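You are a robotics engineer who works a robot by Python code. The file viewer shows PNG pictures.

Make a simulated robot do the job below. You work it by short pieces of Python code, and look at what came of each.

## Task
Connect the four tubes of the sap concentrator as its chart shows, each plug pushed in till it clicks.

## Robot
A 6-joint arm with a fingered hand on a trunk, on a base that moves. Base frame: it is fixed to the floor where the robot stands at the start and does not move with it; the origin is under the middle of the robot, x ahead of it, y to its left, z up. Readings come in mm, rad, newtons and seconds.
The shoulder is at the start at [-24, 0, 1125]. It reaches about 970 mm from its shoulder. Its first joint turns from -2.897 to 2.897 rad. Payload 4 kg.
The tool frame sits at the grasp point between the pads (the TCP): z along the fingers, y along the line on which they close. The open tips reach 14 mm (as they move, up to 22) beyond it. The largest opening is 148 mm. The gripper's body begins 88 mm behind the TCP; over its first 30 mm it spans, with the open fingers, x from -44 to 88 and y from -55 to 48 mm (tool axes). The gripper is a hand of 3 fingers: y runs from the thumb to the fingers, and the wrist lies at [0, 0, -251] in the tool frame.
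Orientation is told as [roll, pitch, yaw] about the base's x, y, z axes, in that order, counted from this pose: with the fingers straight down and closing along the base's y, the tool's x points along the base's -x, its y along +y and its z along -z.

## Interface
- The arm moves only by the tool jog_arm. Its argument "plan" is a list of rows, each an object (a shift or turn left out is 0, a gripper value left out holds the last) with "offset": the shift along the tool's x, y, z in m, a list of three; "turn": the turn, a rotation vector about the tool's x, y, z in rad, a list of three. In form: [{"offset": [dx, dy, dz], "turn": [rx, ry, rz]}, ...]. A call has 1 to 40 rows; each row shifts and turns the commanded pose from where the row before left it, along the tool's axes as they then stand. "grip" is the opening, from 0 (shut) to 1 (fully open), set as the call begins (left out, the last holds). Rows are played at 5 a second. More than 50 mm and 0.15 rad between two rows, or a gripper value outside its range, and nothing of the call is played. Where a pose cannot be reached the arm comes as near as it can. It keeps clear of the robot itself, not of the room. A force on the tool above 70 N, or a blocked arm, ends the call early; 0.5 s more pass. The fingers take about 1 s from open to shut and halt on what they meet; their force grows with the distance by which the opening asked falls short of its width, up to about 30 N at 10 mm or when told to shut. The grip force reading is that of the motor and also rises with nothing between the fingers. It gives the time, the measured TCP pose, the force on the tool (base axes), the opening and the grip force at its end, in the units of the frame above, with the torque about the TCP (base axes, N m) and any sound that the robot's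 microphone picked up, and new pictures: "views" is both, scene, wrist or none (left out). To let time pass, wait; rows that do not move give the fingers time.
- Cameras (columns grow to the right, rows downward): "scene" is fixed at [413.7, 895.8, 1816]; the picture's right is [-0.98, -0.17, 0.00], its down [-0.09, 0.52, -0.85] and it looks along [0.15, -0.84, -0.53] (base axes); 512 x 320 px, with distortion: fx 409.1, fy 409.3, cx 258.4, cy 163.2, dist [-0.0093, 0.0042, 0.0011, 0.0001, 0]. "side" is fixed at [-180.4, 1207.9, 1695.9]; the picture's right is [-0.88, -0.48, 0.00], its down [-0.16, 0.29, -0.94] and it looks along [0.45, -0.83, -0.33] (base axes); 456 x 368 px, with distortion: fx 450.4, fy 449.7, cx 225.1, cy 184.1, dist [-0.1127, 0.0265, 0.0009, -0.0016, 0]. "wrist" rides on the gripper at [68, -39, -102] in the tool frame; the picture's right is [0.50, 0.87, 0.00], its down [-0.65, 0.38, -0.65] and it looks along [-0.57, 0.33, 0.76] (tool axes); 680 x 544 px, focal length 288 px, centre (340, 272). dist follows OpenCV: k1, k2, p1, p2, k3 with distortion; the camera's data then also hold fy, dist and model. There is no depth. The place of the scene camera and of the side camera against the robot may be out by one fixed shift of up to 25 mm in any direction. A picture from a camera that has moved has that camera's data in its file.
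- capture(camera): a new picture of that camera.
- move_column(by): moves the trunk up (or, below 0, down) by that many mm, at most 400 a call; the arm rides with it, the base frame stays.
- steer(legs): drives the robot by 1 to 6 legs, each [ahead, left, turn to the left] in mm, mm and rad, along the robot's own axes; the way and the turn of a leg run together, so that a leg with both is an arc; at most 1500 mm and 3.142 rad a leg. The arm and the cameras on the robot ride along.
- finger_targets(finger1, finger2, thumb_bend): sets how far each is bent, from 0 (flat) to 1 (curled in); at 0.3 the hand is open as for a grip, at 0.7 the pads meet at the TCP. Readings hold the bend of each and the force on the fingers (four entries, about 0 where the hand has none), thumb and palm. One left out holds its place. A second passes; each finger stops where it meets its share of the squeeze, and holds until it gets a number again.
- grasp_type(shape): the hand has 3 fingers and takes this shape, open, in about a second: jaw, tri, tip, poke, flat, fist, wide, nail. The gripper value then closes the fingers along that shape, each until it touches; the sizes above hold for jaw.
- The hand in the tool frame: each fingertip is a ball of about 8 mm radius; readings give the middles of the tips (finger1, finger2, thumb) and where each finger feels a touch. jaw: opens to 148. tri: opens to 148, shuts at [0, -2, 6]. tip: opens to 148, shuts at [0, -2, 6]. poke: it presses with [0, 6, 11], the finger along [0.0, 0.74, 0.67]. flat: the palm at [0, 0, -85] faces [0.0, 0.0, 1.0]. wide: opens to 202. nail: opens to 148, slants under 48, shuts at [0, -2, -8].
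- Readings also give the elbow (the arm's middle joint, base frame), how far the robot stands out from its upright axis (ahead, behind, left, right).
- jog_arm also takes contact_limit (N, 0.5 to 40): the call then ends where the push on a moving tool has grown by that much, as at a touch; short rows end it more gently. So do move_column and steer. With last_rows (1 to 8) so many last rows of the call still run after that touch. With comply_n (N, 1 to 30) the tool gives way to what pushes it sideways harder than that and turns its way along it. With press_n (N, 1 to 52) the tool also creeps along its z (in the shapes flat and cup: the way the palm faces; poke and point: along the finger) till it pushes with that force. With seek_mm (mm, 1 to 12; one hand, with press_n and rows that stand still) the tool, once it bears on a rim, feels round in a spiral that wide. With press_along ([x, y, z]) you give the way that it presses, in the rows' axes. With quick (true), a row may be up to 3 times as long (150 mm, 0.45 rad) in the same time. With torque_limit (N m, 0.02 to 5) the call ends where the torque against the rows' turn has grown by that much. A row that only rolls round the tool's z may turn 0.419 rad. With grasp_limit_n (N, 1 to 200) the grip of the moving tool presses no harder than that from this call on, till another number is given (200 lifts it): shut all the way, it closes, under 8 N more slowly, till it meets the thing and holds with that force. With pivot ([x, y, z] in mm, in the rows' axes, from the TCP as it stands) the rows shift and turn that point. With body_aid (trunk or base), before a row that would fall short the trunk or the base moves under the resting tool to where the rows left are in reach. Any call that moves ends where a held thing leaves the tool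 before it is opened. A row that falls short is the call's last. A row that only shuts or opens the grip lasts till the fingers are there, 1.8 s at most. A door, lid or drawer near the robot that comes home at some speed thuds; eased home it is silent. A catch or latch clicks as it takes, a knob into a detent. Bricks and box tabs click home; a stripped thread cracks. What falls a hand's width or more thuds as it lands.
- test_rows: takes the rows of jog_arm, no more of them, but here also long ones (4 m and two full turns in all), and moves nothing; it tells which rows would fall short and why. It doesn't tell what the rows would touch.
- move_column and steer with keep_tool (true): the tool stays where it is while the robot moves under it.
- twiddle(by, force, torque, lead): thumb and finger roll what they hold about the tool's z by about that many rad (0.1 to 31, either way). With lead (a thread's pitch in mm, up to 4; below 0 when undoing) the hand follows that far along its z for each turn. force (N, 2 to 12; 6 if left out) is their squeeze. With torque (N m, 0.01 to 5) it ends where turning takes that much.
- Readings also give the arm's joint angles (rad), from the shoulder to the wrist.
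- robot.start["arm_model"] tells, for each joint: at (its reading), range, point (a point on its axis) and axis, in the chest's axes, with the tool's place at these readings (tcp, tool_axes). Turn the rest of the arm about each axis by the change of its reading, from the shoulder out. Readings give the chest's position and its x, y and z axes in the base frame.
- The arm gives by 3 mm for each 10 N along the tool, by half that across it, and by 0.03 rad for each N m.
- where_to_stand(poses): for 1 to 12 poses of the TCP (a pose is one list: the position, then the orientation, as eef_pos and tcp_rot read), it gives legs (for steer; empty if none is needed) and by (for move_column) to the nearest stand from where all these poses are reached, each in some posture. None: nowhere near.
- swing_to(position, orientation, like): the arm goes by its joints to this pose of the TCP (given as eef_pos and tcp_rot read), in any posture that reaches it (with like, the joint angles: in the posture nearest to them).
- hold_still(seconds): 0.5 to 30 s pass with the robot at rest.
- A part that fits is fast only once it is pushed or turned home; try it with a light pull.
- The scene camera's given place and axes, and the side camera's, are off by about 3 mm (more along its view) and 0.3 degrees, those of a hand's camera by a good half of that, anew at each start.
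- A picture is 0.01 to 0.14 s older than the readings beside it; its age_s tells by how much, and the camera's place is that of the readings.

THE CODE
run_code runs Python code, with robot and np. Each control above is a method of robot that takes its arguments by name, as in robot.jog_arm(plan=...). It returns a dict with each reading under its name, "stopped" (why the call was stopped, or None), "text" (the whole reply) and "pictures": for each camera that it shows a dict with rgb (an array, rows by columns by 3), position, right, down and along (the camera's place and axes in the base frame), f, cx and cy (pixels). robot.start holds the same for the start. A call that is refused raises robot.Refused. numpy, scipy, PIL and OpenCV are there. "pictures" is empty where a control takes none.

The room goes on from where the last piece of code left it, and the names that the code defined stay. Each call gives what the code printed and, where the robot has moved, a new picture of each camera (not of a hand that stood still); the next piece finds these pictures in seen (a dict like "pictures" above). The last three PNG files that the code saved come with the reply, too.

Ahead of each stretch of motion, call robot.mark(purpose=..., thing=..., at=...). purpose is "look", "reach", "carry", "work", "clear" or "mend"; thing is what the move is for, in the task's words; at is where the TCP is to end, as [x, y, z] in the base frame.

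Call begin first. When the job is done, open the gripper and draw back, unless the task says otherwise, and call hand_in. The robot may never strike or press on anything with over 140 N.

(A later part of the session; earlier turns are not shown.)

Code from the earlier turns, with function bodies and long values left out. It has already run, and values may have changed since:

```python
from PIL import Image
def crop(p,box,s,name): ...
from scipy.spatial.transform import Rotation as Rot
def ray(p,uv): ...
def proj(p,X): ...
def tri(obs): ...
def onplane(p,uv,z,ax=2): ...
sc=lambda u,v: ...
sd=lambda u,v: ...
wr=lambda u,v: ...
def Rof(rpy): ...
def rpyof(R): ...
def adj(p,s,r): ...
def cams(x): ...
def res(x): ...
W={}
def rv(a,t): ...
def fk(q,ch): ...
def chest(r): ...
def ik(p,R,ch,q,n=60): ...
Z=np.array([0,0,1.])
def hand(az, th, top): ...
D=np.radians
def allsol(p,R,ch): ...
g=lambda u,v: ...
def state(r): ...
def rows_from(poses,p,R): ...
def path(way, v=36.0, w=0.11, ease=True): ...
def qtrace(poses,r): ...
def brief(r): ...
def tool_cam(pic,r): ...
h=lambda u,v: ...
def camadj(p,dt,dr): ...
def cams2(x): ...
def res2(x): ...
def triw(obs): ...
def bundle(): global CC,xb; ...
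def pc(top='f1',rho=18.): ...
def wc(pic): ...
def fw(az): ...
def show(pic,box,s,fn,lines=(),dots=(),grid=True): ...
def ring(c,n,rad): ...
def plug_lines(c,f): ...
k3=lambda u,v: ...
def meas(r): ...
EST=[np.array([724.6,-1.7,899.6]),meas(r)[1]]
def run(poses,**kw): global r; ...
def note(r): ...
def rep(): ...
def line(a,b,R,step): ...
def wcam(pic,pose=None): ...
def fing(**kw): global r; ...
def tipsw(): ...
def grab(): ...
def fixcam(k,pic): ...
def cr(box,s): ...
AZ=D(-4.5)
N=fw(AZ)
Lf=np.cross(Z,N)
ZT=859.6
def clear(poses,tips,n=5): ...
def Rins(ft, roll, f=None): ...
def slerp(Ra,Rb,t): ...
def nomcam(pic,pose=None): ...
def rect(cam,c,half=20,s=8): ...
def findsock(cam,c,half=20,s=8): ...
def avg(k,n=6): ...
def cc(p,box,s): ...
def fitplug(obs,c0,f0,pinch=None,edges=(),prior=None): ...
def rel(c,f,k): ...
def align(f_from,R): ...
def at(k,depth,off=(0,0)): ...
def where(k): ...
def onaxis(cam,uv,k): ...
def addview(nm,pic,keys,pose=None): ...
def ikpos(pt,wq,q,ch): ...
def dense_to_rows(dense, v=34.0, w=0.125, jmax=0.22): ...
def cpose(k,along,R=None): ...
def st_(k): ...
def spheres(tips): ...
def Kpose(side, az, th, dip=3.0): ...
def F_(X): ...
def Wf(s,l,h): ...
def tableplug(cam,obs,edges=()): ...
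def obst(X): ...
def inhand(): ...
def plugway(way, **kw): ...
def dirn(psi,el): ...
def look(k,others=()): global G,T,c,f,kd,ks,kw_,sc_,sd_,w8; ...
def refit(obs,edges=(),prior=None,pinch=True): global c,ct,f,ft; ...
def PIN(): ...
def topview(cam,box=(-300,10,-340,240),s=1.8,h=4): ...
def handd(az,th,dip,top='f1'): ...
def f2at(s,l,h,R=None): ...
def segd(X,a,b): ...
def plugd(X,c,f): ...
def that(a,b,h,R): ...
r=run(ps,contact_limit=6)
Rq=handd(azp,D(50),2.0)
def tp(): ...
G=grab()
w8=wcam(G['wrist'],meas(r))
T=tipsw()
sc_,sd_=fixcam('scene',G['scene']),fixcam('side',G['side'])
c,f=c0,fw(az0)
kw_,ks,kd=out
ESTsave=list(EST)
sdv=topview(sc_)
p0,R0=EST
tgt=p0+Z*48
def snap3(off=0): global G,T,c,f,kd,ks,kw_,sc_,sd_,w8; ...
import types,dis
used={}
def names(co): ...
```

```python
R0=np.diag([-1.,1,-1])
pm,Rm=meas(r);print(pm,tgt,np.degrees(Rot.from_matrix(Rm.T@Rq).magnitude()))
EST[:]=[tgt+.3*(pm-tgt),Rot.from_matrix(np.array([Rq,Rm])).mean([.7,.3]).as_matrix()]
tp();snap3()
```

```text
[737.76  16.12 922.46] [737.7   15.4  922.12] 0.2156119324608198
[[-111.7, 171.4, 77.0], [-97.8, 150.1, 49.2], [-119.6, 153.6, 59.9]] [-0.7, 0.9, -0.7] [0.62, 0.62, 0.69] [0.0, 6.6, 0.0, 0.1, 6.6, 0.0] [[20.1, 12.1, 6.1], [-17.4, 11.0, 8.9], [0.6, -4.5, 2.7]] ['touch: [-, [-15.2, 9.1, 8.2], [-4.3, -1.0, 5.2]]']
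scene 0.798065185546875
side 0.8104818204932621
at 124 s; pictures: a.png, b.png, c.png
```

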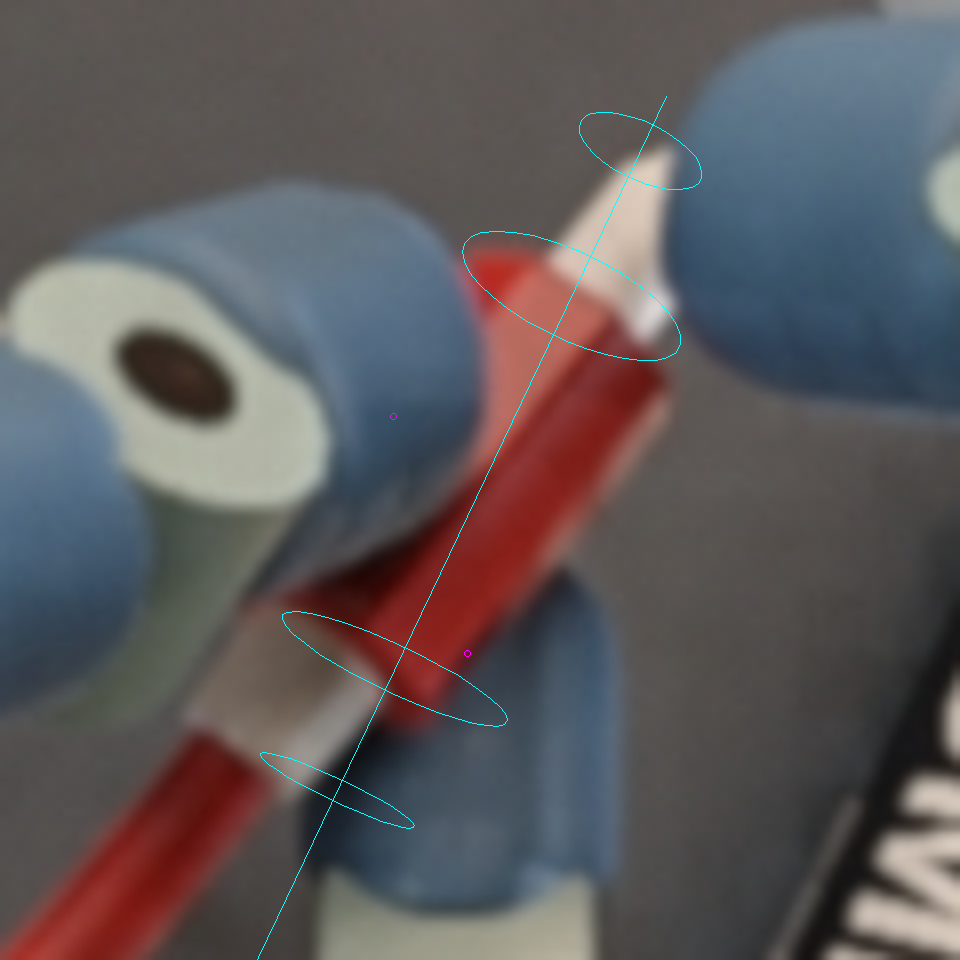

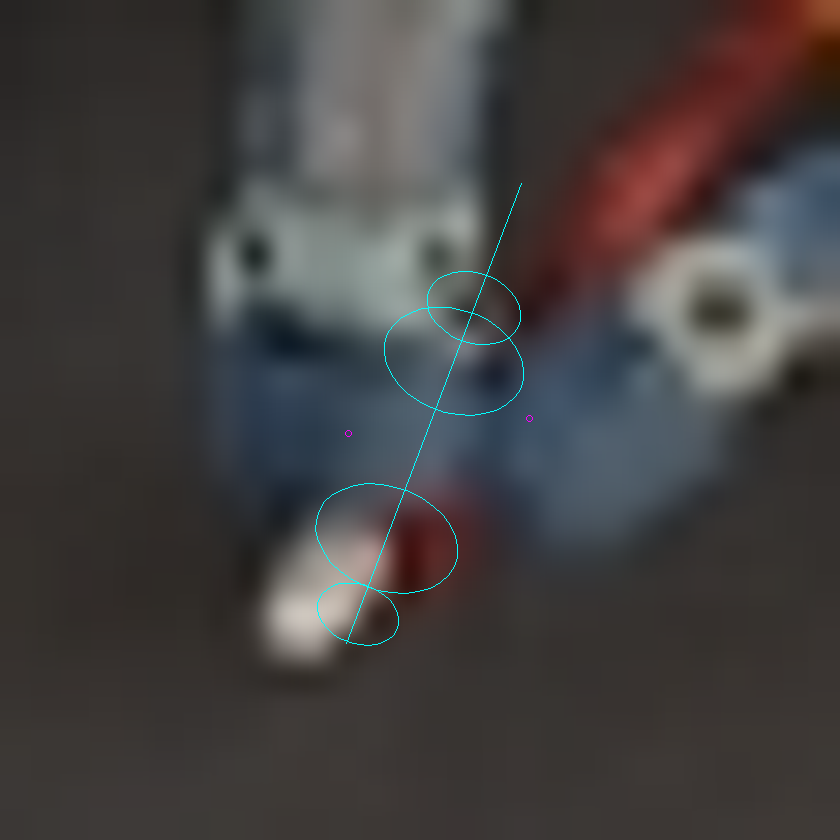

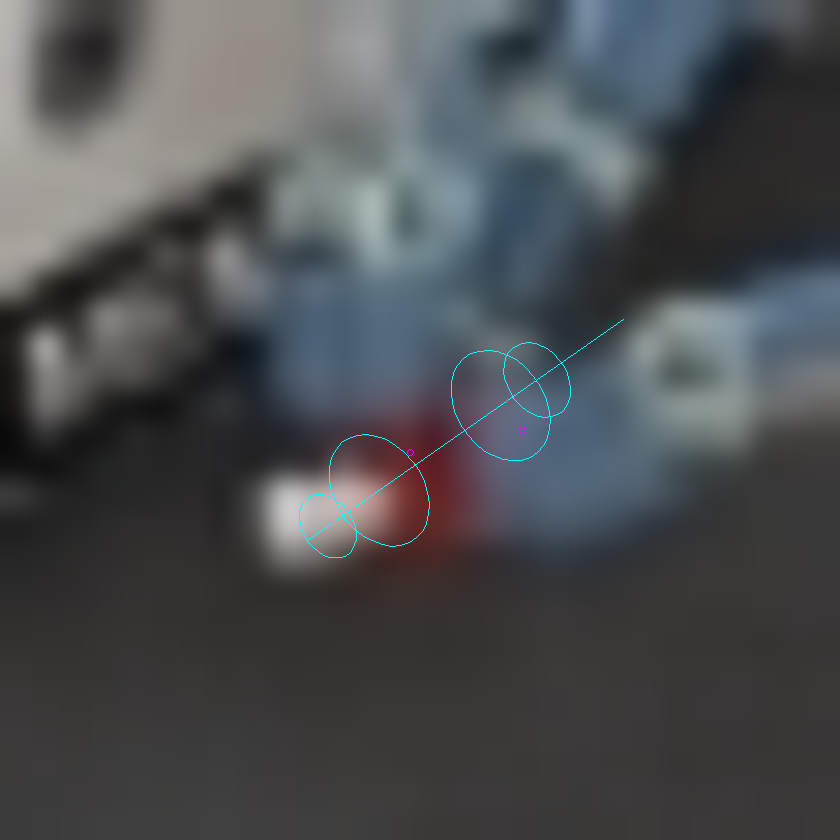

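```python
fing(finger2=.77,thumb_bend=.81);tp();snap3()
```

```text
[[-111.7, 171.4, 76.8], [-109.7, 149.3, 54.9], [-108.6, 148.8, 69.7]] [0.0, 0.1, 0.3] [0.62, 0.7, 0.85] [0.0, 0.2, 0.0, 0.0, 0.0, 0.0] [[20.1, 12.1, 6.1], [-9.3, 2.0, 3.4], [0.1, 8.2, -6.4]] ['mean force: [-0.18, 0.11, -0.12]']
scene 0.7982869466145833
side 0.8143811181032291
at 125 s; pictures: scene, wrist, side, a.png, b.png, c.png
```

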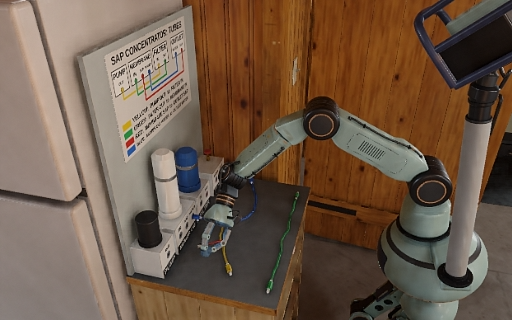

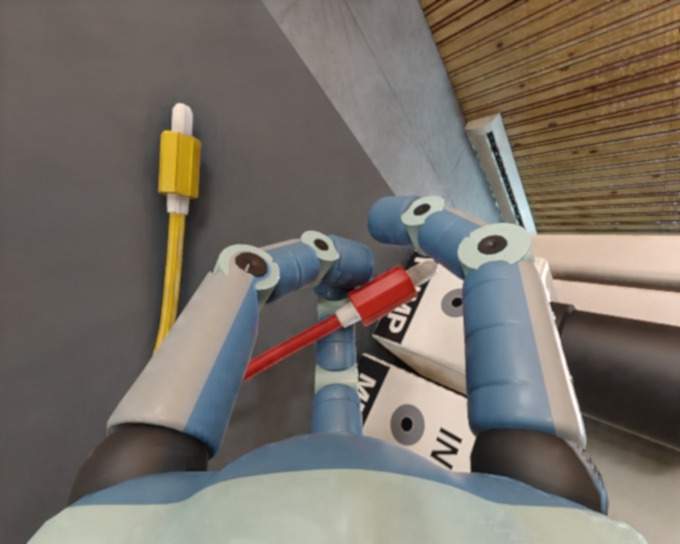

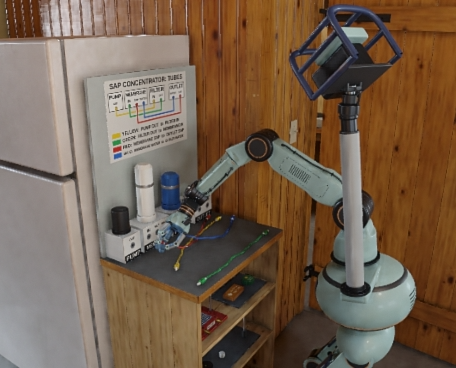

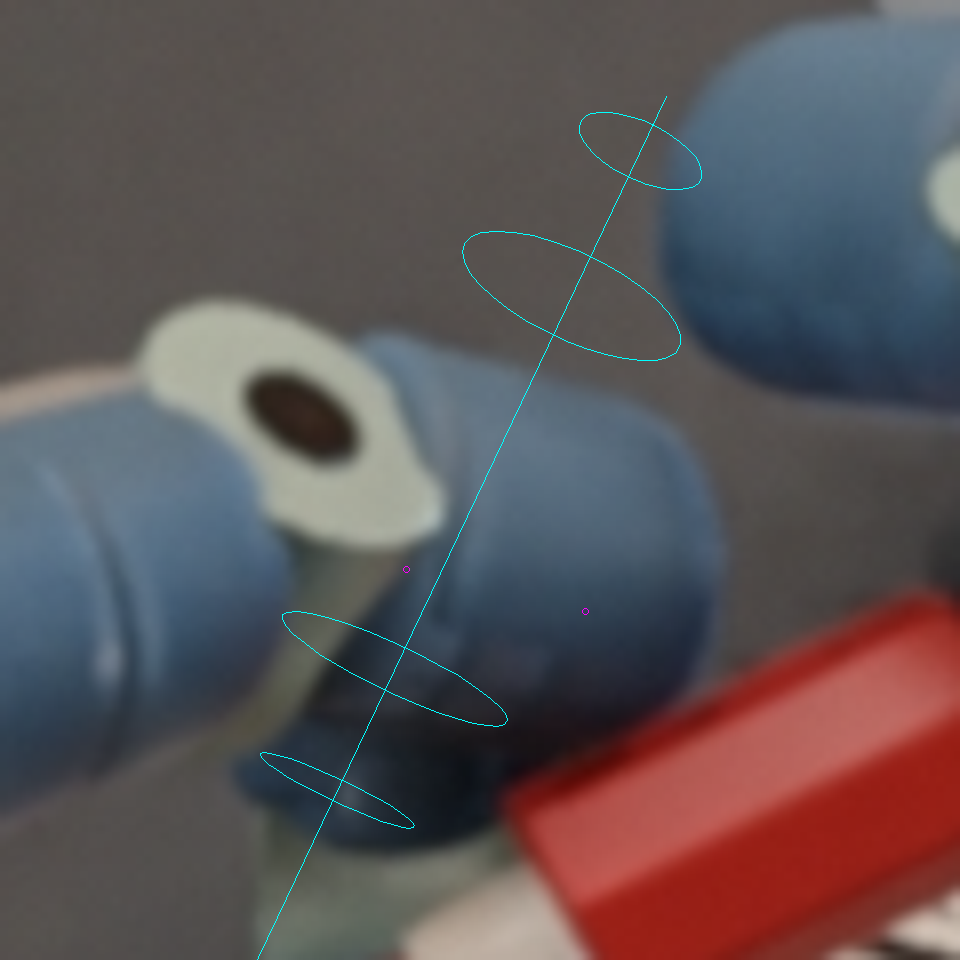

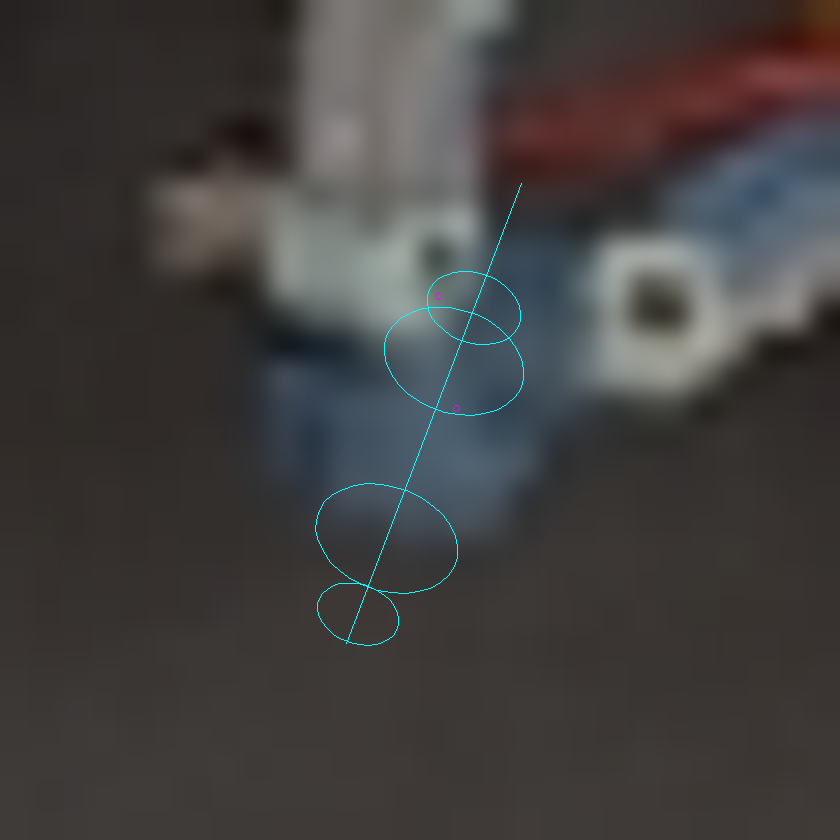

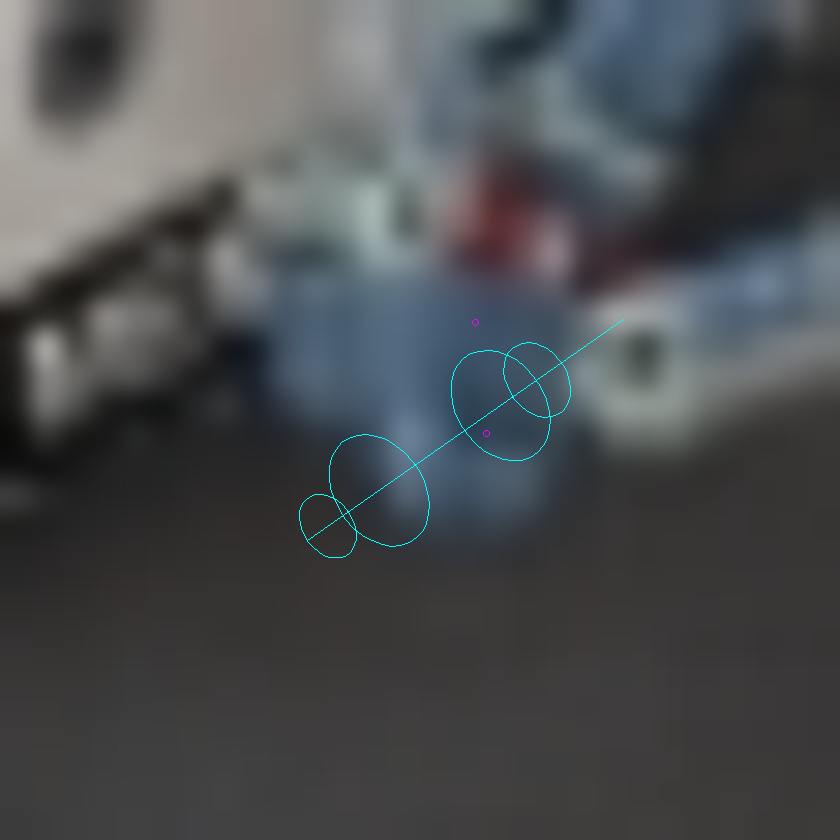

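```python
pa,Ra=EST
tg=pa-Z*40
robot.mark(purpose='mend',thing='red tube plug (lay it down again)',at=[float(x) for x in tg])
run([(pa-Z*h,Ra) for h in (6,18,30,37,40)]);tp()
run([(tg,Ra)]*3,grip=.26);tp()
```

```text
[[-111.5, 172.0, 36.5], [-109.5, 149.8, 14.6], [-108.4, 149.3, 29.5]] [-0.1, 1.0, 0.0] [0.62, 0.7, 0.84] [0.1, 0.2, 0.0, 0.0, 0.1, 0.0] [[20.1, 12.1, 6.1], [-9.3, 2.0, 3.4], [0.1, 8.2, -6.4]] []
[[-110.5, 174.1, 40.3], [-92.4, 143.6, 8.8], [-139.0, 150.9, 9.7]] [-1.1, -0.7, 3.0] [0.6, 0.6, 0.6] [0.0, 1.9, 0.0, 0.0, 1.1, 0.1] [[24.1, 14.5, 6.9], [-23.3, 14.2, 5.5], [0.0, -26.8, 6.1]] ['mean force: [-0.14, 0.4, 2.24]', 'touch: [-, [-29.8, 14.1, 9.9], [-4.3, -28.7, 15.0]]']
at 128 s; pictures: scene, wrist, side
```

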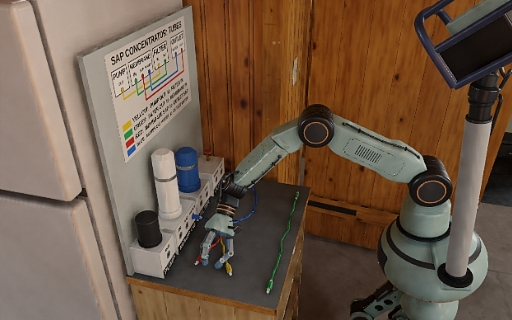

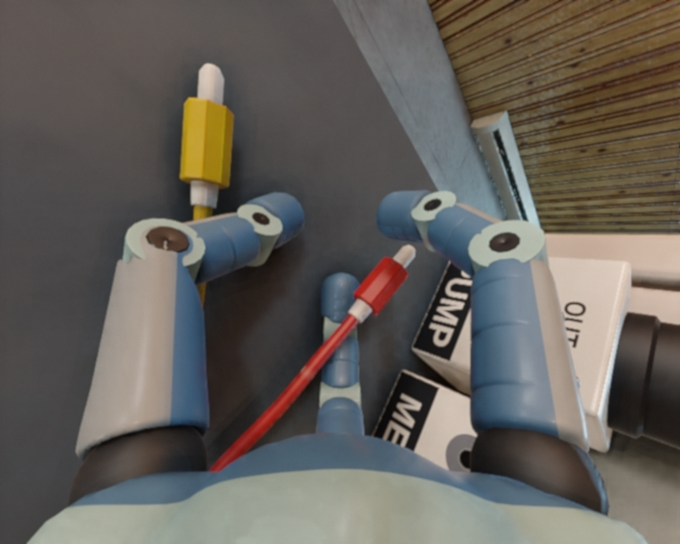

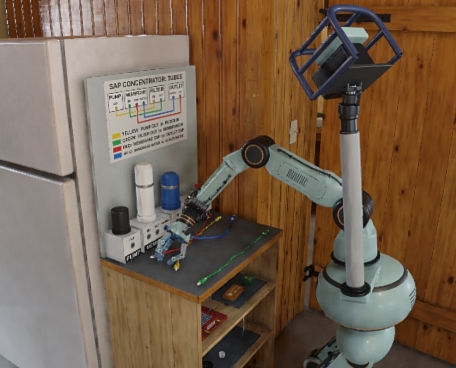

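```python
G=grab();G['scene']=avg('scene',4);G['side']=avg('side',4);w8=wcam(G['wrist']);T=tipsw();sc_,sd_=fixcam('scene',G['scene']),fixcam('side',G['side'])
show(w8,(200,200,440,480),4,'a.png',dots=list(T))
for cam,fn in((sc_,'b.png'),(sd_,'c.png')):
    u,v=proj(cam,T[1])[0].round().astype(int);box=(u-30,v-36,u+30,v+24);print(box);show(cam,box,15,fn,dots=list(T))
```

```text
scene 0.7979471842447917
side 0.8107102561657767
(np.int64(173), np.int64(225), np.int64(233), np.int64(285))
(np.int64(130), np.int64(222), np.int64(190), np.int64(282))
at 128 s; pictures: a.png, b.png, c.png
```

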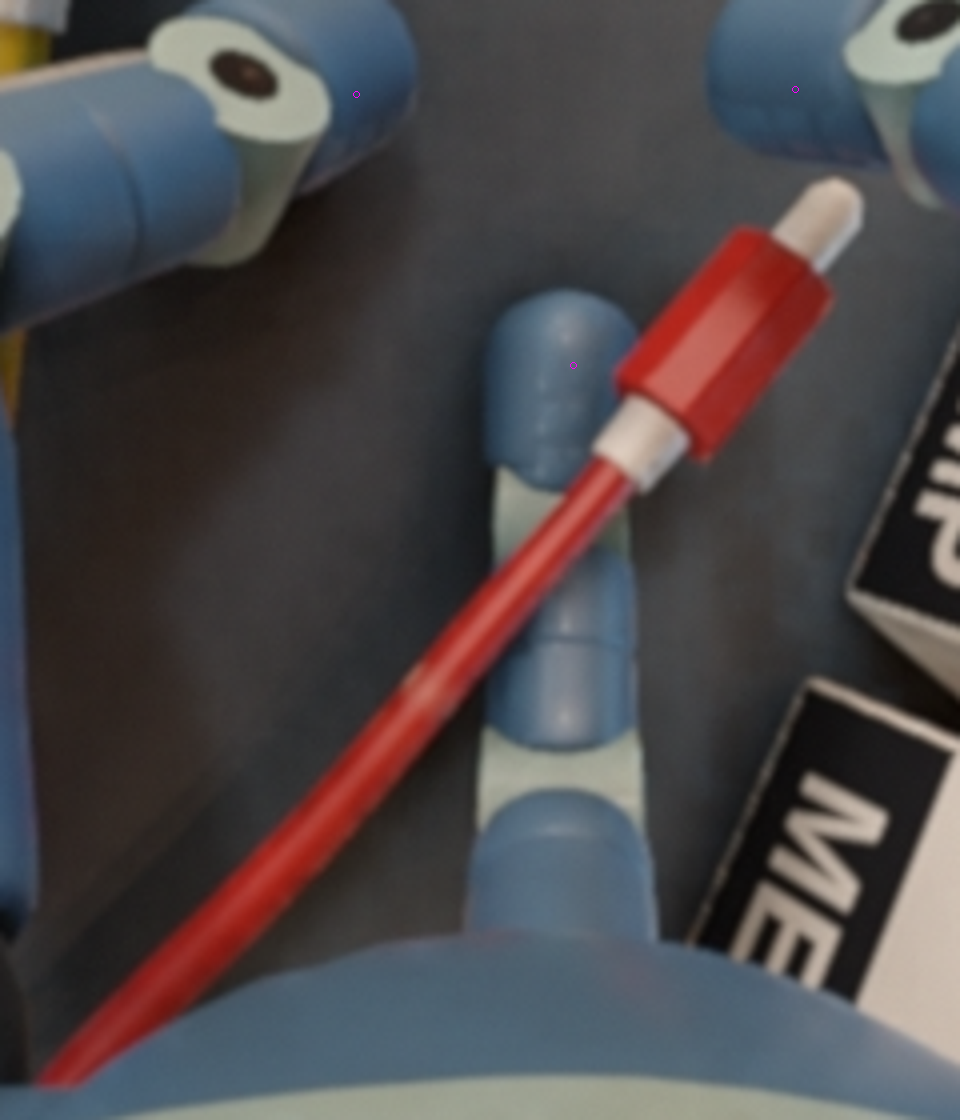

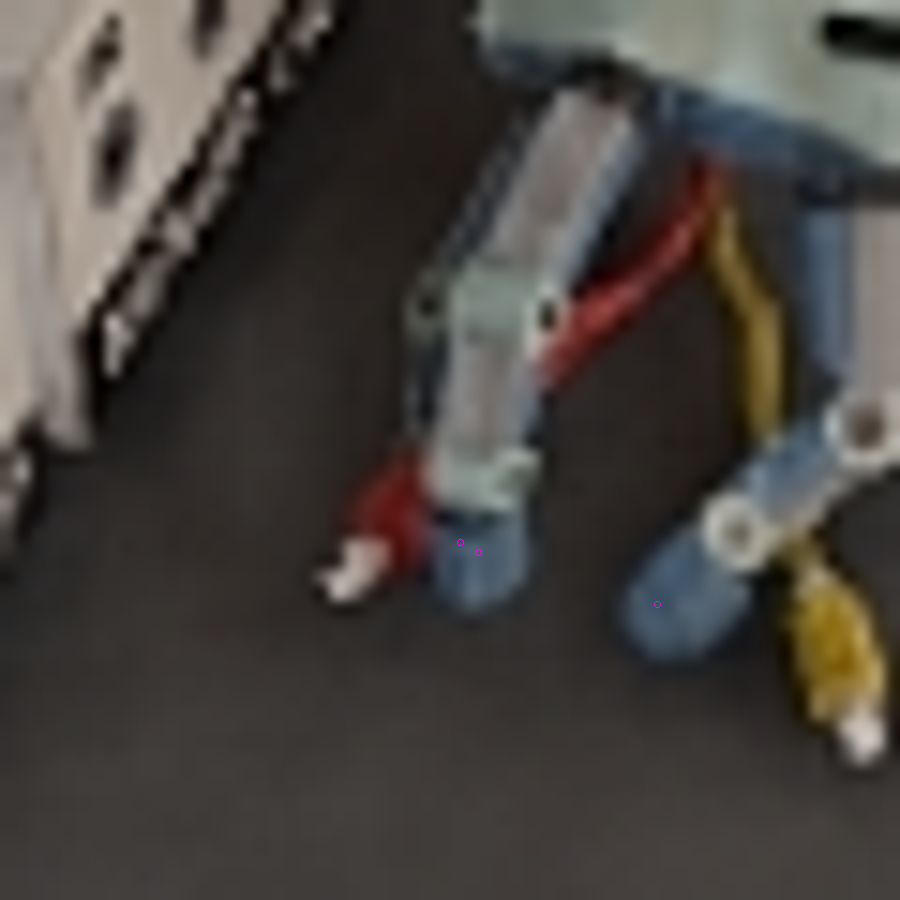

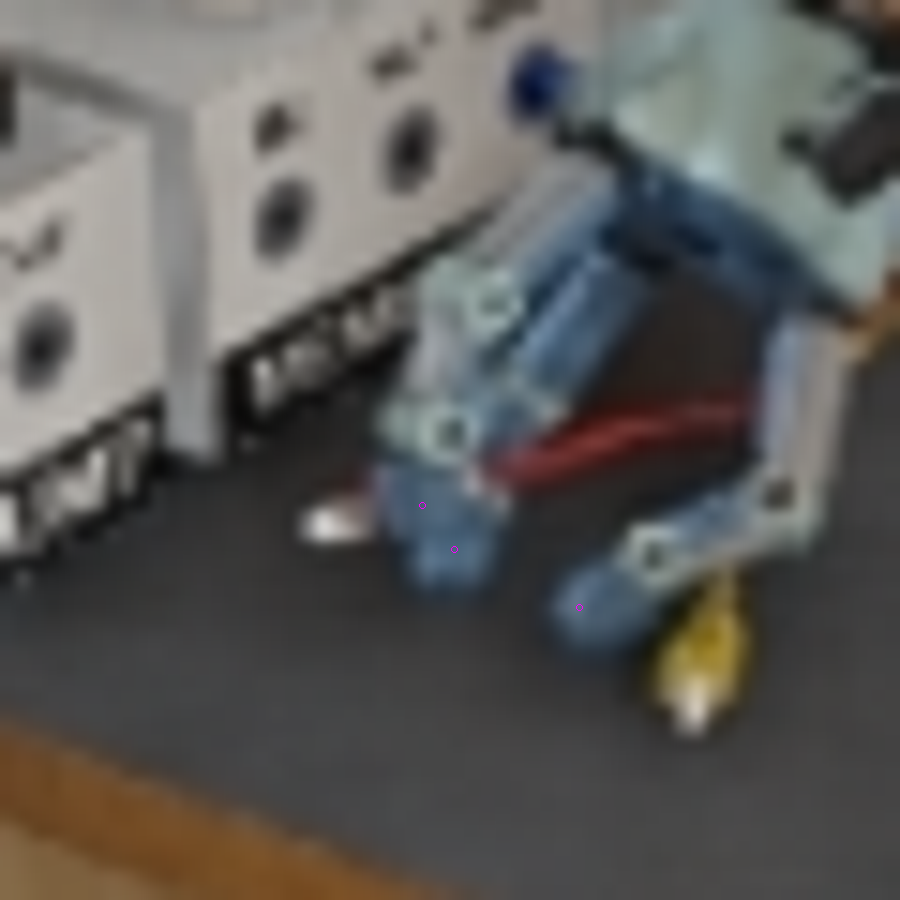

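```python
kw_=cr((200,200),4);ks=cr((173,225),15);kd=cr((130,222),15)
Xb=tri([(w8,kw_(835,205)),(sc_,ks(343,583)),(sd_,kd(325,524))]) if False else None
c=Wf(-80,155,25);f=dirn(70,0)
c,f=fitplug([(w8,kw_(835,205),'ball',.5),(w8,kw_(615,470),'collar',.5),(sc_,ks(343,583),'ball',.4),(sd_,kd(325,524),'ball',.4),(sc_,ks(368,550),'front',.7)],c,f,edges=[(w8,kw_(833,295),7.4,.4),(w8,kw_(708,462),7.4,.4),(w8,kw_(740,228),7.4,.4),(w8,kw_(615,380),7.4,.4)])
print(F_(c),np.degrees(np.arctan2(f@Lf,f@N)),F_(c-f*21))
for nm,cc,rad in spheres(r['fingertips']): print(nm,F_(EST[0]+EST[1]@cc),rad)
```

```text
plug [769.41  16.29 882.22] az 82.0 el 13.5 sd [2.12 0.44 2.07] [5.11 5.67] res [-0.44  0.35  1.02 -0.02  0.8  -0.14  0.75  0.19  0.28  0.51 -0.96  1.51  0.16 -0.26  0.45]
[-83.96 154.65  22.62] 86.54382246969557 [-85.19 134.26  17.73]
f1tip [-110.96  174.41   39.72] 9
f1dip [-111.12  169.56   58.1 ] 10
f1mid [-111.54  163.62   73.89] 10
f1pip [-111.96  157.67   89.69] 11
f1prox [-115.2   134.84   98.75] 11
f1root [-118.44  112.    107.81] 13
f1palm [-120.73   95.27  114.12] 17
f2tip [-92.91 143.88   8.25] 9
f2dip [-85.64 127.15  13.59] 10
f2mid [-80.12 112.62  18.95] 10
f2pip [-74.61  98.09  24.3 ] 11
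f2prox [-83.04  83.55  42.47] 11
f2root [-91.47  69.02  60.64] 13
f2palm [-97.8   58.73  74.03] 17
thtip [-139.51  151.11    9.24] 9
thdip [-151.01  137.25   15.3 ] 10
thmid [-160.39  124.71   21.36] 10
thpip [-169.77  112.17   27.43] 11
thprox [-164.86   95.72   45.23] 11
throot [-159.95   79.26   63.03] 13
thpalm [-156.01   67.44   76.06] 17
palm [-126.68   58.58  100.9 ] 38
neck [-130.16   29.65  125.28] 34
neck2 [-133.83   -0.81  150.95] 40
wrist [-138.5   -39.65  183.67] 55
cam [-191.    106.24  126.45] 21
at 128 s; pictures: none, as the robot has not moved
```

```python
def handV(az,beta,roll,sg=1):
    # plug along azimuth az lies in the tool's x-z plane; sg=+1: finger 1 in front, -1: finger 2 in front; roll lowers the thumb's side
    f=fw(az);b=D(beta);z=f*np.sin(b)-Z*np.cos(b);x=sg*(f*np.cos(b)+Z*np.sin(b))
    R=np.stack([x,np.cross(z,x),z],1)
    return rv(f,-sg*D(roll))@R
RV=handV(AZ+D(86),30,9)
print('thumb dir up',(RV@[0,-1,0])[2])
TO=np.array(r['fingertips'])
pV=Wf(-62,132,11.5)-RV@np.array([-24,14,6.])
pa,Ra=EST
Rm_=slerp(Ra,RV,.5) if False else Rot.from_matrix(np.array([Ra,RV])).mean().as_matrix()
pm_=Wf(-76,136,11.5)-Rm_@np.array([-24,14,6.])
poses=path([(pa,Ra),(pm_,Rm_),(pV,RV)],v=12,w=.085)
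print(len(poses),clear(poses,TO)); print(np.round(qtrace(poses,r),2))
for p_,R_ in poses: print([F_(p_+R_@t).round(0).tolist() for t in TO])
```

```text
thumb dir up -0.15643446504023087
8 [('table', (-0.1, 'f2tip')), ('box', (44.2, 'f2pip')), ('tube blue', (47.8, 'f2palm')), ('plug mwat', (55.2, 'f2palm')), ('white', (60.0, 'f2pip'))]
[[-0.03  0.9   1.4  -1.95 -0.91  2.04  0.  ]
 [-0.04  0.89  1.39 -1.99 -0.87  2.12  0.  ]
 [-0.06  0.87  1.38 -2.04 -0.82  2.24  0.  ]
 [-0.07  0.87  1.37 -2.12 -0.77  2.37  0.  ]
 [-0.09  0.86  1.34 -2.2  -0.74  2.51  0.  ]
 [-0.11  0.86  1.31 -2.3  -0.71  2.67  0.  ]
 [-0.13  0.87  1.29 -2.38 -0.7   2.79  0.  ]
 [-0.13  0.87  1.27 -2.42 -0.7   2.85  0.  ]]
[[-108.0, 174.0, 40.0], [-91.0, 143.0, 9.0], [-137.0, 151.0, 10.0]]
[[-102.0, 174.0, 41.0], [-87.0, 141.0, 10.0], [-133.0, 151.0, 12.0]]
[[-93.0, 173.0, 41.0], [-81.0, 138.0, 12.0], [-126.0, 151.0, 15.0]]
[[-85.0, 174.0, 40.0], [-76.0, 136.0, 12.0], [-120.0, 152.0, 16.0]]
[[-77.0, 174.0, 39.0], [-71.0, 135.0, 12.0], [-114.0, 153.0, 16.0]]
[[-70.0, 174.0, 37.0], [-66.0, 134.0, 12.0], [-109.0, 154.0, 17.0]]
[[-65.0, 174.0, 35.0], [-63.0, 133.0, 12.0], [-105.0, 155.0, 17.0]]
[[-62.0, 174.0, 35.0], [-62.0, 132.0, 12.0], [-103.0, 156.0, 17.0]]
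at 128 s; pictures: none, as the robot has not moved
```

```python
print([j['range'] for j in robot.start['arm_model']['joints']] if 'joints' in robot.start['arm_model'] else robot.start['arm_model'])
ch=state(r)[3]
TV=np.array([[7.5,10,8],[-7.5,10,8],[0,-18,7.]])
ctV=np.array([0,-3.5,7.5])
for beta in (30,35,40,45):
    ftV=np.array([np.cos(D(beta)),0,np.sin(D(beta))]);cV=ctV+ftV*3.5
    for roll in (-20,0,20):
        R_=Rins(ftV,D(roll));p_=W['msap']+N*(10-28)-R_@cV
        print(beta,roll,clear([(p_,R_)],TV,3),np.round(allsol(p_,R_,ch),2).tolist())
```

```text
{'at': [1.02817, -0.10524, 0.0, 1.41511, 0.11554, 1.76139, -2.57366], 'range': [[-2.86234, 2.86234], [-1.46608, 2.05949], [0.0, 0.0], [0.03491, 2.56563], [-2.86234, 2.86234], [-2.00713, 2.00713], [-3.00197, 3.00197]], 'point': [[30.0, 0.0, -167.5], [30.0, 0.0, 0.0], [23.9, 10.1, 111.7], [29.2, 1.3, 376.3], [79.3, -81.8, 441.6], [196.6, -276.2, 502.2], [205.8, -276.3, 432.8]], 'axis': [[0.0, 0.0, -1.0], [0.8564, 0.5164, 0.0], [0.0, 0.0, 0.0], [0.8564, 0.5164, 0.0], [0.4989, -0.8274, 0.258], [0.8353, 0.5384, 0.1114], [0.1323, -0.0003, -0.9912]], 'slides': [False, False, False, False, False, False, False], 'tcp': [229.7, -276.3, 253.8], 'tool_axes': [[-0.9912, -0.0007, -0.1323], [-0.0006, 1.0, -0.0003], [0.1323, -0.0003, -0.9912]]}
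30 -20 [('box', (0.5, 'f1mid')), ('white', (7.6, 'f1pip')), ('plug mwat', (16.4, 'f2dip'))] [[-0.3, 0.82, 1.29, -0.88, 0.69, 2.48], [-0.3, 0.82, 1.29, 2.26, -0.69, -0.66], [-0.3, 1.85, -0.87, 2.63, -1.6, -1.43]]
30 0 [('box', (0.4, 'f1mid')), ('plug mwat', (12.8, 'f2dip')), ('white', (14.3, 'f1dip'))] [[-0.18, 0.74, 1.41, -0.4, 0.38, 2.15], [-0.18, 0.74, 1.41, 2.74, -0.38, -0.99]]
30 20 [('box', (-2.2, 'f1pip')), ('white', (6.2, 'cam')), ('tube blue', (8.8, 'f2pip'))] [[-0.05, 0.73, 1.48, 0.81, 0.32, 1.07], [-0.05, 1.94, -1.06, 0.23, 1.55, 1.85], [-0.05, 0.73, 1.48, -2.33, -0.32, -2.07]]
35 -20 [('box', (4.0, 'f1dip')), ('white', (12.8, 'f1pip')), ('plug mwat', (15.1, 'f2dip'))] [[-0.3, 0.79, 1.39, -1.08, 0.6, 2.68], [-0.3, 0.79, 1.39, 2.06, -0.6, -0.46], [-0.3, 1.92, -0.97, 2.62, -1.55, -1.45]]
35 0 [('box', (4.0, 'f1dip')), ('plug mwat', (12.7, 'f2dip')), ('tube blue', (14.3, 'f2mid'))] [[-0.18, 0.72, 1.5, -0.71, 0.26, 2.46], [-0.18, 0.72, 1.5, 2.44, -0.26, -0.68]]
35 20 [('box', (3.1, 'f1pip')), ('tube blue', (7.8, 'f2pip')), ('plug mwat', (10.5, 'f1dip'))] [[-0.06, 0.71, 1.56, 1.22, 0.21, 0.67], [-0.06, 2.0, -1.14, 0.2, 1.49, 1.87], [-0.06, 0.71, 1.56, -1.92, -0.21, -2.47]]
40 -20 [('box', (6.1, 'f1dip')), ('plug mwat', (14.0, 'f2dip')), ('white', (16.1, 'f1dip'))] [[-0.3, 0.77, 1.47, -1.33, 0.55, 2.92], [-0.3, 0.77, 1.47, 1.81, -0.55, -0.22], [-0.3, 1.98, -1.05, 2.61, -1.48, -1.45]]
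40 0 [('box', (6.1, 'f1dip')), ('plug mwat', (12.7, 'f2dip')), ('tube blue', (13.2, 'f2mid'))] [[-0.19, 0.71, 1.57, -1.32, 0.2, 3.08], [-0.19, 0.71, 1.57, 1.82, -0.2, -0.06]]
40 20 [('box', (6.1, 'f1dip')), ('tube blue', (7.7, 'f2pip')), ('plug mwat', (10.6, 'f1dip'))] [[-0.07, 0.7, 1.63, 2.01, 0.17, -0.11], [-0.07, 0.7, 1.63, -1.13, -0.17, 3.03]]
45 -20 [('box', (6.9, 'f1tip')), ('plug mwat', (12.9, 'f2dip')), ('tube blue', (16.2, 'f2mid'))] [[-0.3, 0.76, 1.55, -1.61, 0.54, -3.09], [-0.3, 0.76, 1.55, 1.54, -0.54, 0.05]]
45 0 [('box', (6.9, 'f1tip')), ('tube blue', (10.8, 'f2pip')), ('plug mwat', (12.8, 'f2dip'))] [[-0.2, 0.7, 1.64, -2.01, 0.23, -2.51], [-0.2, 0.7, 1.64, 1.13, -0.23, 0.63]]
45 20 [('box', (6.9, 'f1tip')), ('tube blue', (8.5, 'f2pip')), ('plug mwat', (10.7, 'f1dip'))] [[-0.08, 0.7, 1.69, 2.65, 0.25, -0.74], [-0.08, 0.7, 1.69, -0.49, -0.25, 2.41]]
at 128 s; pictures: none, as the robot has not moved
```

```python
RV=handV(AZ+D(86),35,9)
pV=Wf(-62,132,11.5)-RV@np.array([-24,14,6.])
Rm_=Rot.from_matrix(np.array([Ra,RV])).mean().as_matrix()
pm_=Wf(-76,135,12)-Rm_@np.array([-24,14,6.])
poses=path([(pa,Ra),(pm_,Rm_),(pV,RV)],v=12,w=.085)
print(np.round(qtrace(poses,r)[-1],2))
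robot.mark(purpose='mend',thing='red tube plug (free it from the finger)',at=[float(x) for x in pV])
run(poses+[poses[-1]]);tp();rep()
G=grab();w8=wcam(G['wrist']);T=tipsw();show(w8,(200,140,440,380),4,'a.png',dots=list(T))
```

```text
[-0.1   0.88  1.29 -2.27 -0.74  2.7   0.  ]
[[-63.0, 171.8, 38.1], [-62.3, 131.6, 11.4], [-103.1, 154.4, 18.8]] [-0.4, -0.5, -0.6] [0.6, 0.6, 0.6] [0.1, 0.0, 0.1, 0.0, 0.0, 0.0] [[24.1, 14.5, 6.9], [-24.1, 13.9, 5.9], [0.0, -26.8, 6.1]] []
{'stopped': None, 'eef_pos': [774.9, 9.9, 887.2], 'tcp_rot': [0.186, 0.604, -1.613], 'wrist_force': [-0.4, -0.5, -0.6], 'moment': [0.0, 0.0, -0.01], 'finger_gap': 37.5, 'grip_force': 0.1, 'bend': [0.6, 0.6, 0.6], 'finger forces': [0.1, 0.0, 0.1, 0.0, 0.0, 0.0], 'fingertips': [[24.1, 14.5, 6.9], [-24.1, 13.9, 5.9], [0.0, -26.8, 6.1]], 'joint angles': [-0.099, 0.881, 0.0, 1.285, -2.272, -0.744, 2.707]}
[]
EST [775.32  10.42 887.36] meas [775.25  10.24 887.35]
at 130 s; pictures: scene, wrist, side, a.png
```

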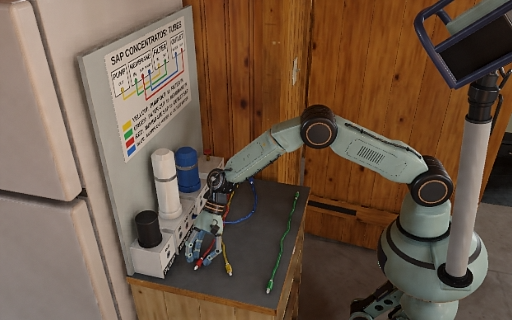

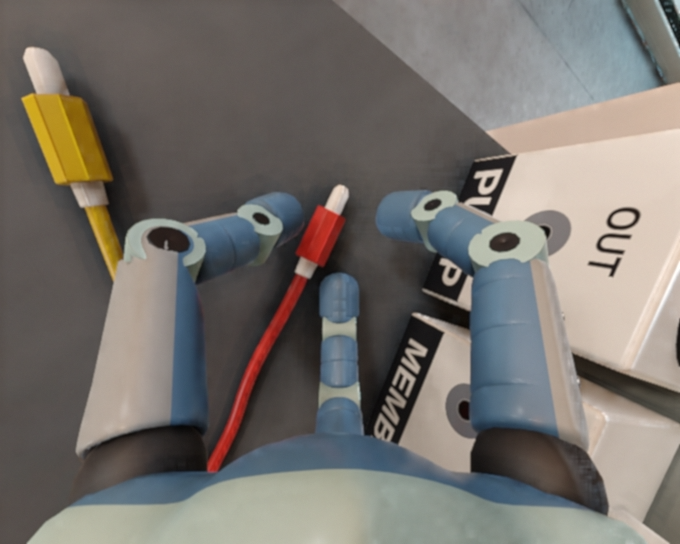

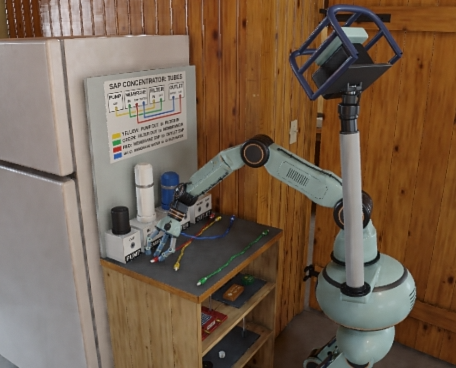

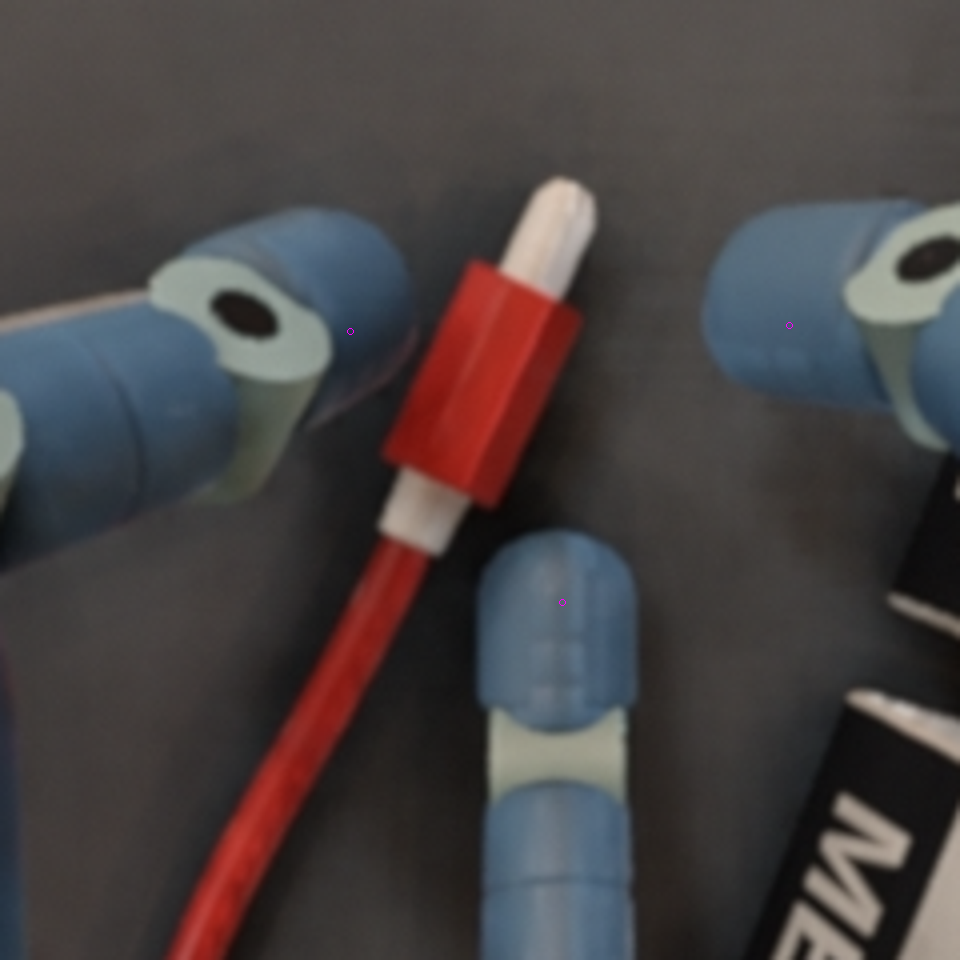

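```python
k_=cr((200,140),4)
c0,az0=tableplug(w8,[(k_(566,208),'ball'),(k_(526,288),'front'),(k_(440,484),'rear'),(k_(410,542),'collar')],edges=[(k_(470,262),7.4),(k_(582,320),7.4),(k_(384,456),7.4),(k_(492,508),7.4)])
fing(finger1=.70,finger2=.70,thumb_bend=.56);tp()
G=grab();w8=wcam(G['wrist']);T=tipsw();show(w8,(200,140,440,380),4,'a.png',plug_lines(c0,fw(az0)),dots=list(T))
```

```text
plug [-81.9  154.57   7.4 ] heading off the panel normal 85.2 res [-0.91  1.13  0.07  0.77 -0.03 -1.23  0.61 -0.81  0.6   0.69 -0.36 -0.45  0.59]
[[-73.6, 158.9, 29.1], [-72.2, 145.9, 19.1], [-110.8, 155.0, 17.0]] [-0.1, -0.1, 0.2] [0.7, 0.69, 0.56] [0.1, 0.0, 0.1, 0.0, 0.0, 0.0] [[8.6, 3.6, 5.0], [-7.8, 4.4, 6.0], [-0.3, -34.6, 6.5]] ['mean force: [-0.06, 0.29, 0.16]']
at 131 s; pictures: scene, wrist, side, a.png
```

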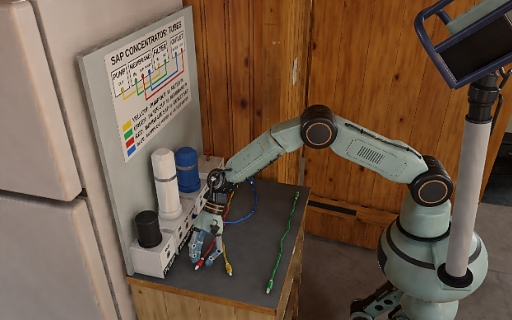

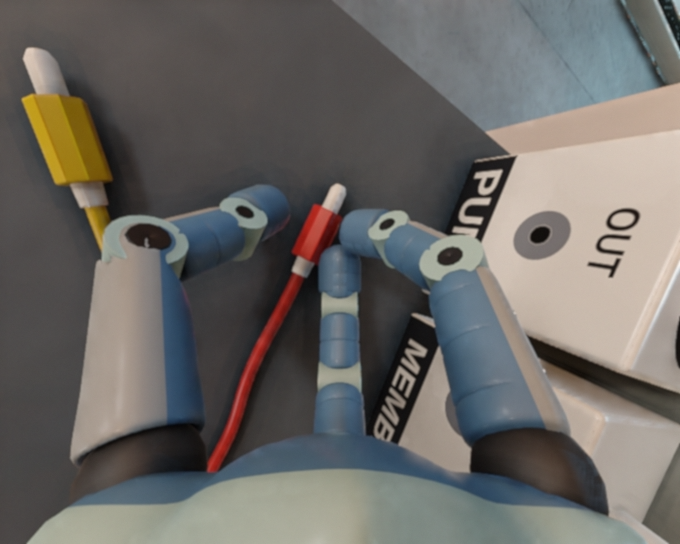

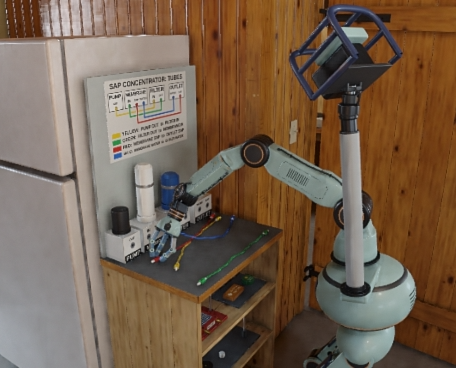

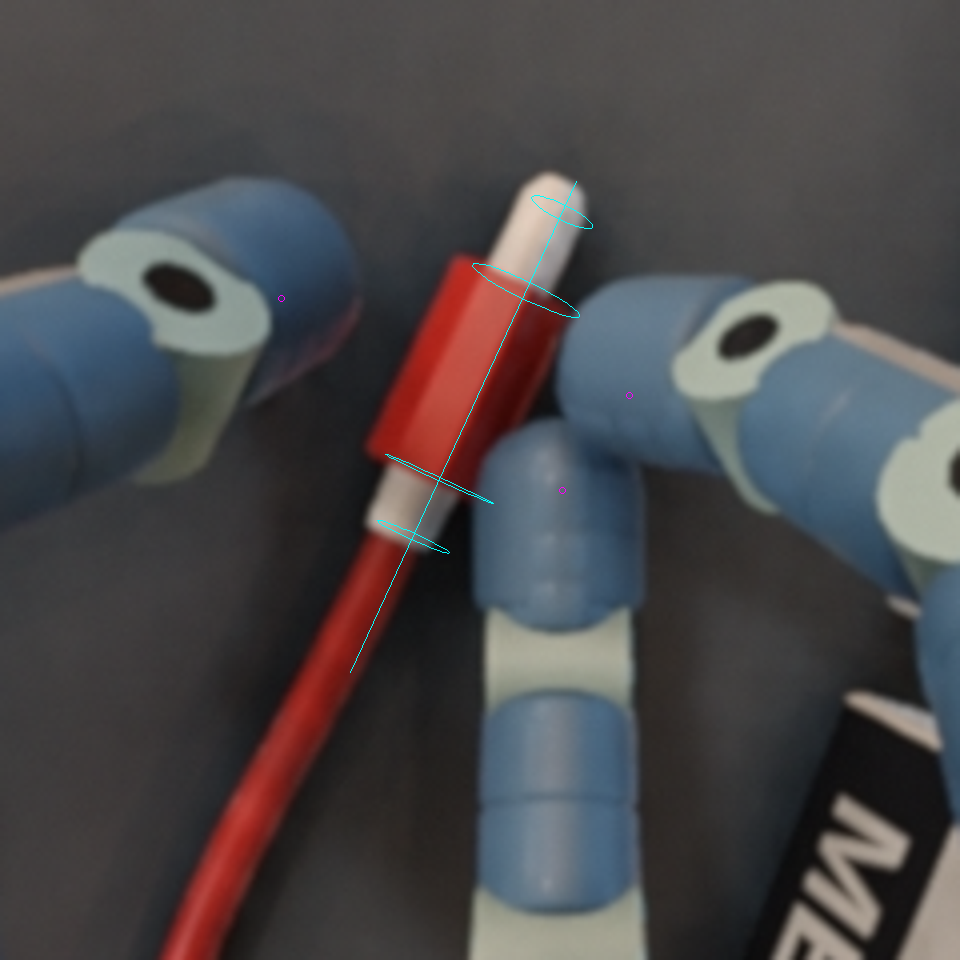

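```python
c0,az0=tableplug(w8,[(k_(555,203),'ball'),(k_(514,282),'front'),(k_(425,476),'rear'),(k_(397,536),'collar')],edges=[(k_(457,256),7.6),(k_(365,447),7.6)])
TP=np.array([[8.4,4,5.5],[-7.8,4.4,6.],[0,-34.6,6.5]])
def grabpose(c0,az0,beta=35,roll=8.5,sg=1,along=-2.5,gap=17.,h=6.8):
    R=handV(az0,beta,roll,sg);f=fw(az0);yh=R[:,1]*[1,1,0];yh/=np.linalg.norm(yh)
    low=TP[1] if sg>0 else TP[0]
    p=c0-R@low+yh*gap;p=p+f*(along-(p+R@[0,-18,6.5]-c0)@f);p[2]=ZT+h-(R@low)[2]
    return p,R
pg,Rg=grabpose(c0,az0)
print([F_(pg+Rg@t) for t in TP])
poses=path([tuple(EST),(pg+Z*5,Rg),(pg,Rg)],v=5,w=.05,ease=False)
robot.mark(purpose='reach',thing='red tube plug',at=[float(x) for x in pg])
run(poses+[poses[-1]]);EST[:]=[pg,Rg];tp()
G=grab();w8=wcam(G['wrist'],meas(r));T=tipsw();show(w8,(200,140,440,380),4,'a.png',plug_lines(c0,fw(az0)),dots=list(T))
```

```text
plug [-83.89 154.73   7.4 ] heading off the panel normal 84.5 res [-0.88  0.75  0.06  0.61  0.01 -0.87 -0.09 -0.92 -0.    0.52  0.63]
[array([-68.42, 157.05,  16.34]), array([-67.86, 143.95,   6.8 ]), array([-106.2 ,  154.38,    5.06])]
[[-69.2, 156.5, 19.4], [-69.1, 144.6, 11.1], [-105.4, 153.8, 11.4]] [-2.2, 1.3, 9.7] [0.7, 0.7, 0.56] [0.0, 0.1, 0.0, 0.1, 9.3, 0.0] [[7.0, 4.1, 6.2], [-7.5, 4.1, 6.1], [0.4, -32.5, 4.8]] ['touch: [-, -, [-4.9, -35.0, 13.7]]']
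at 132 s; pictures: scene, wrist, side, a.png
```

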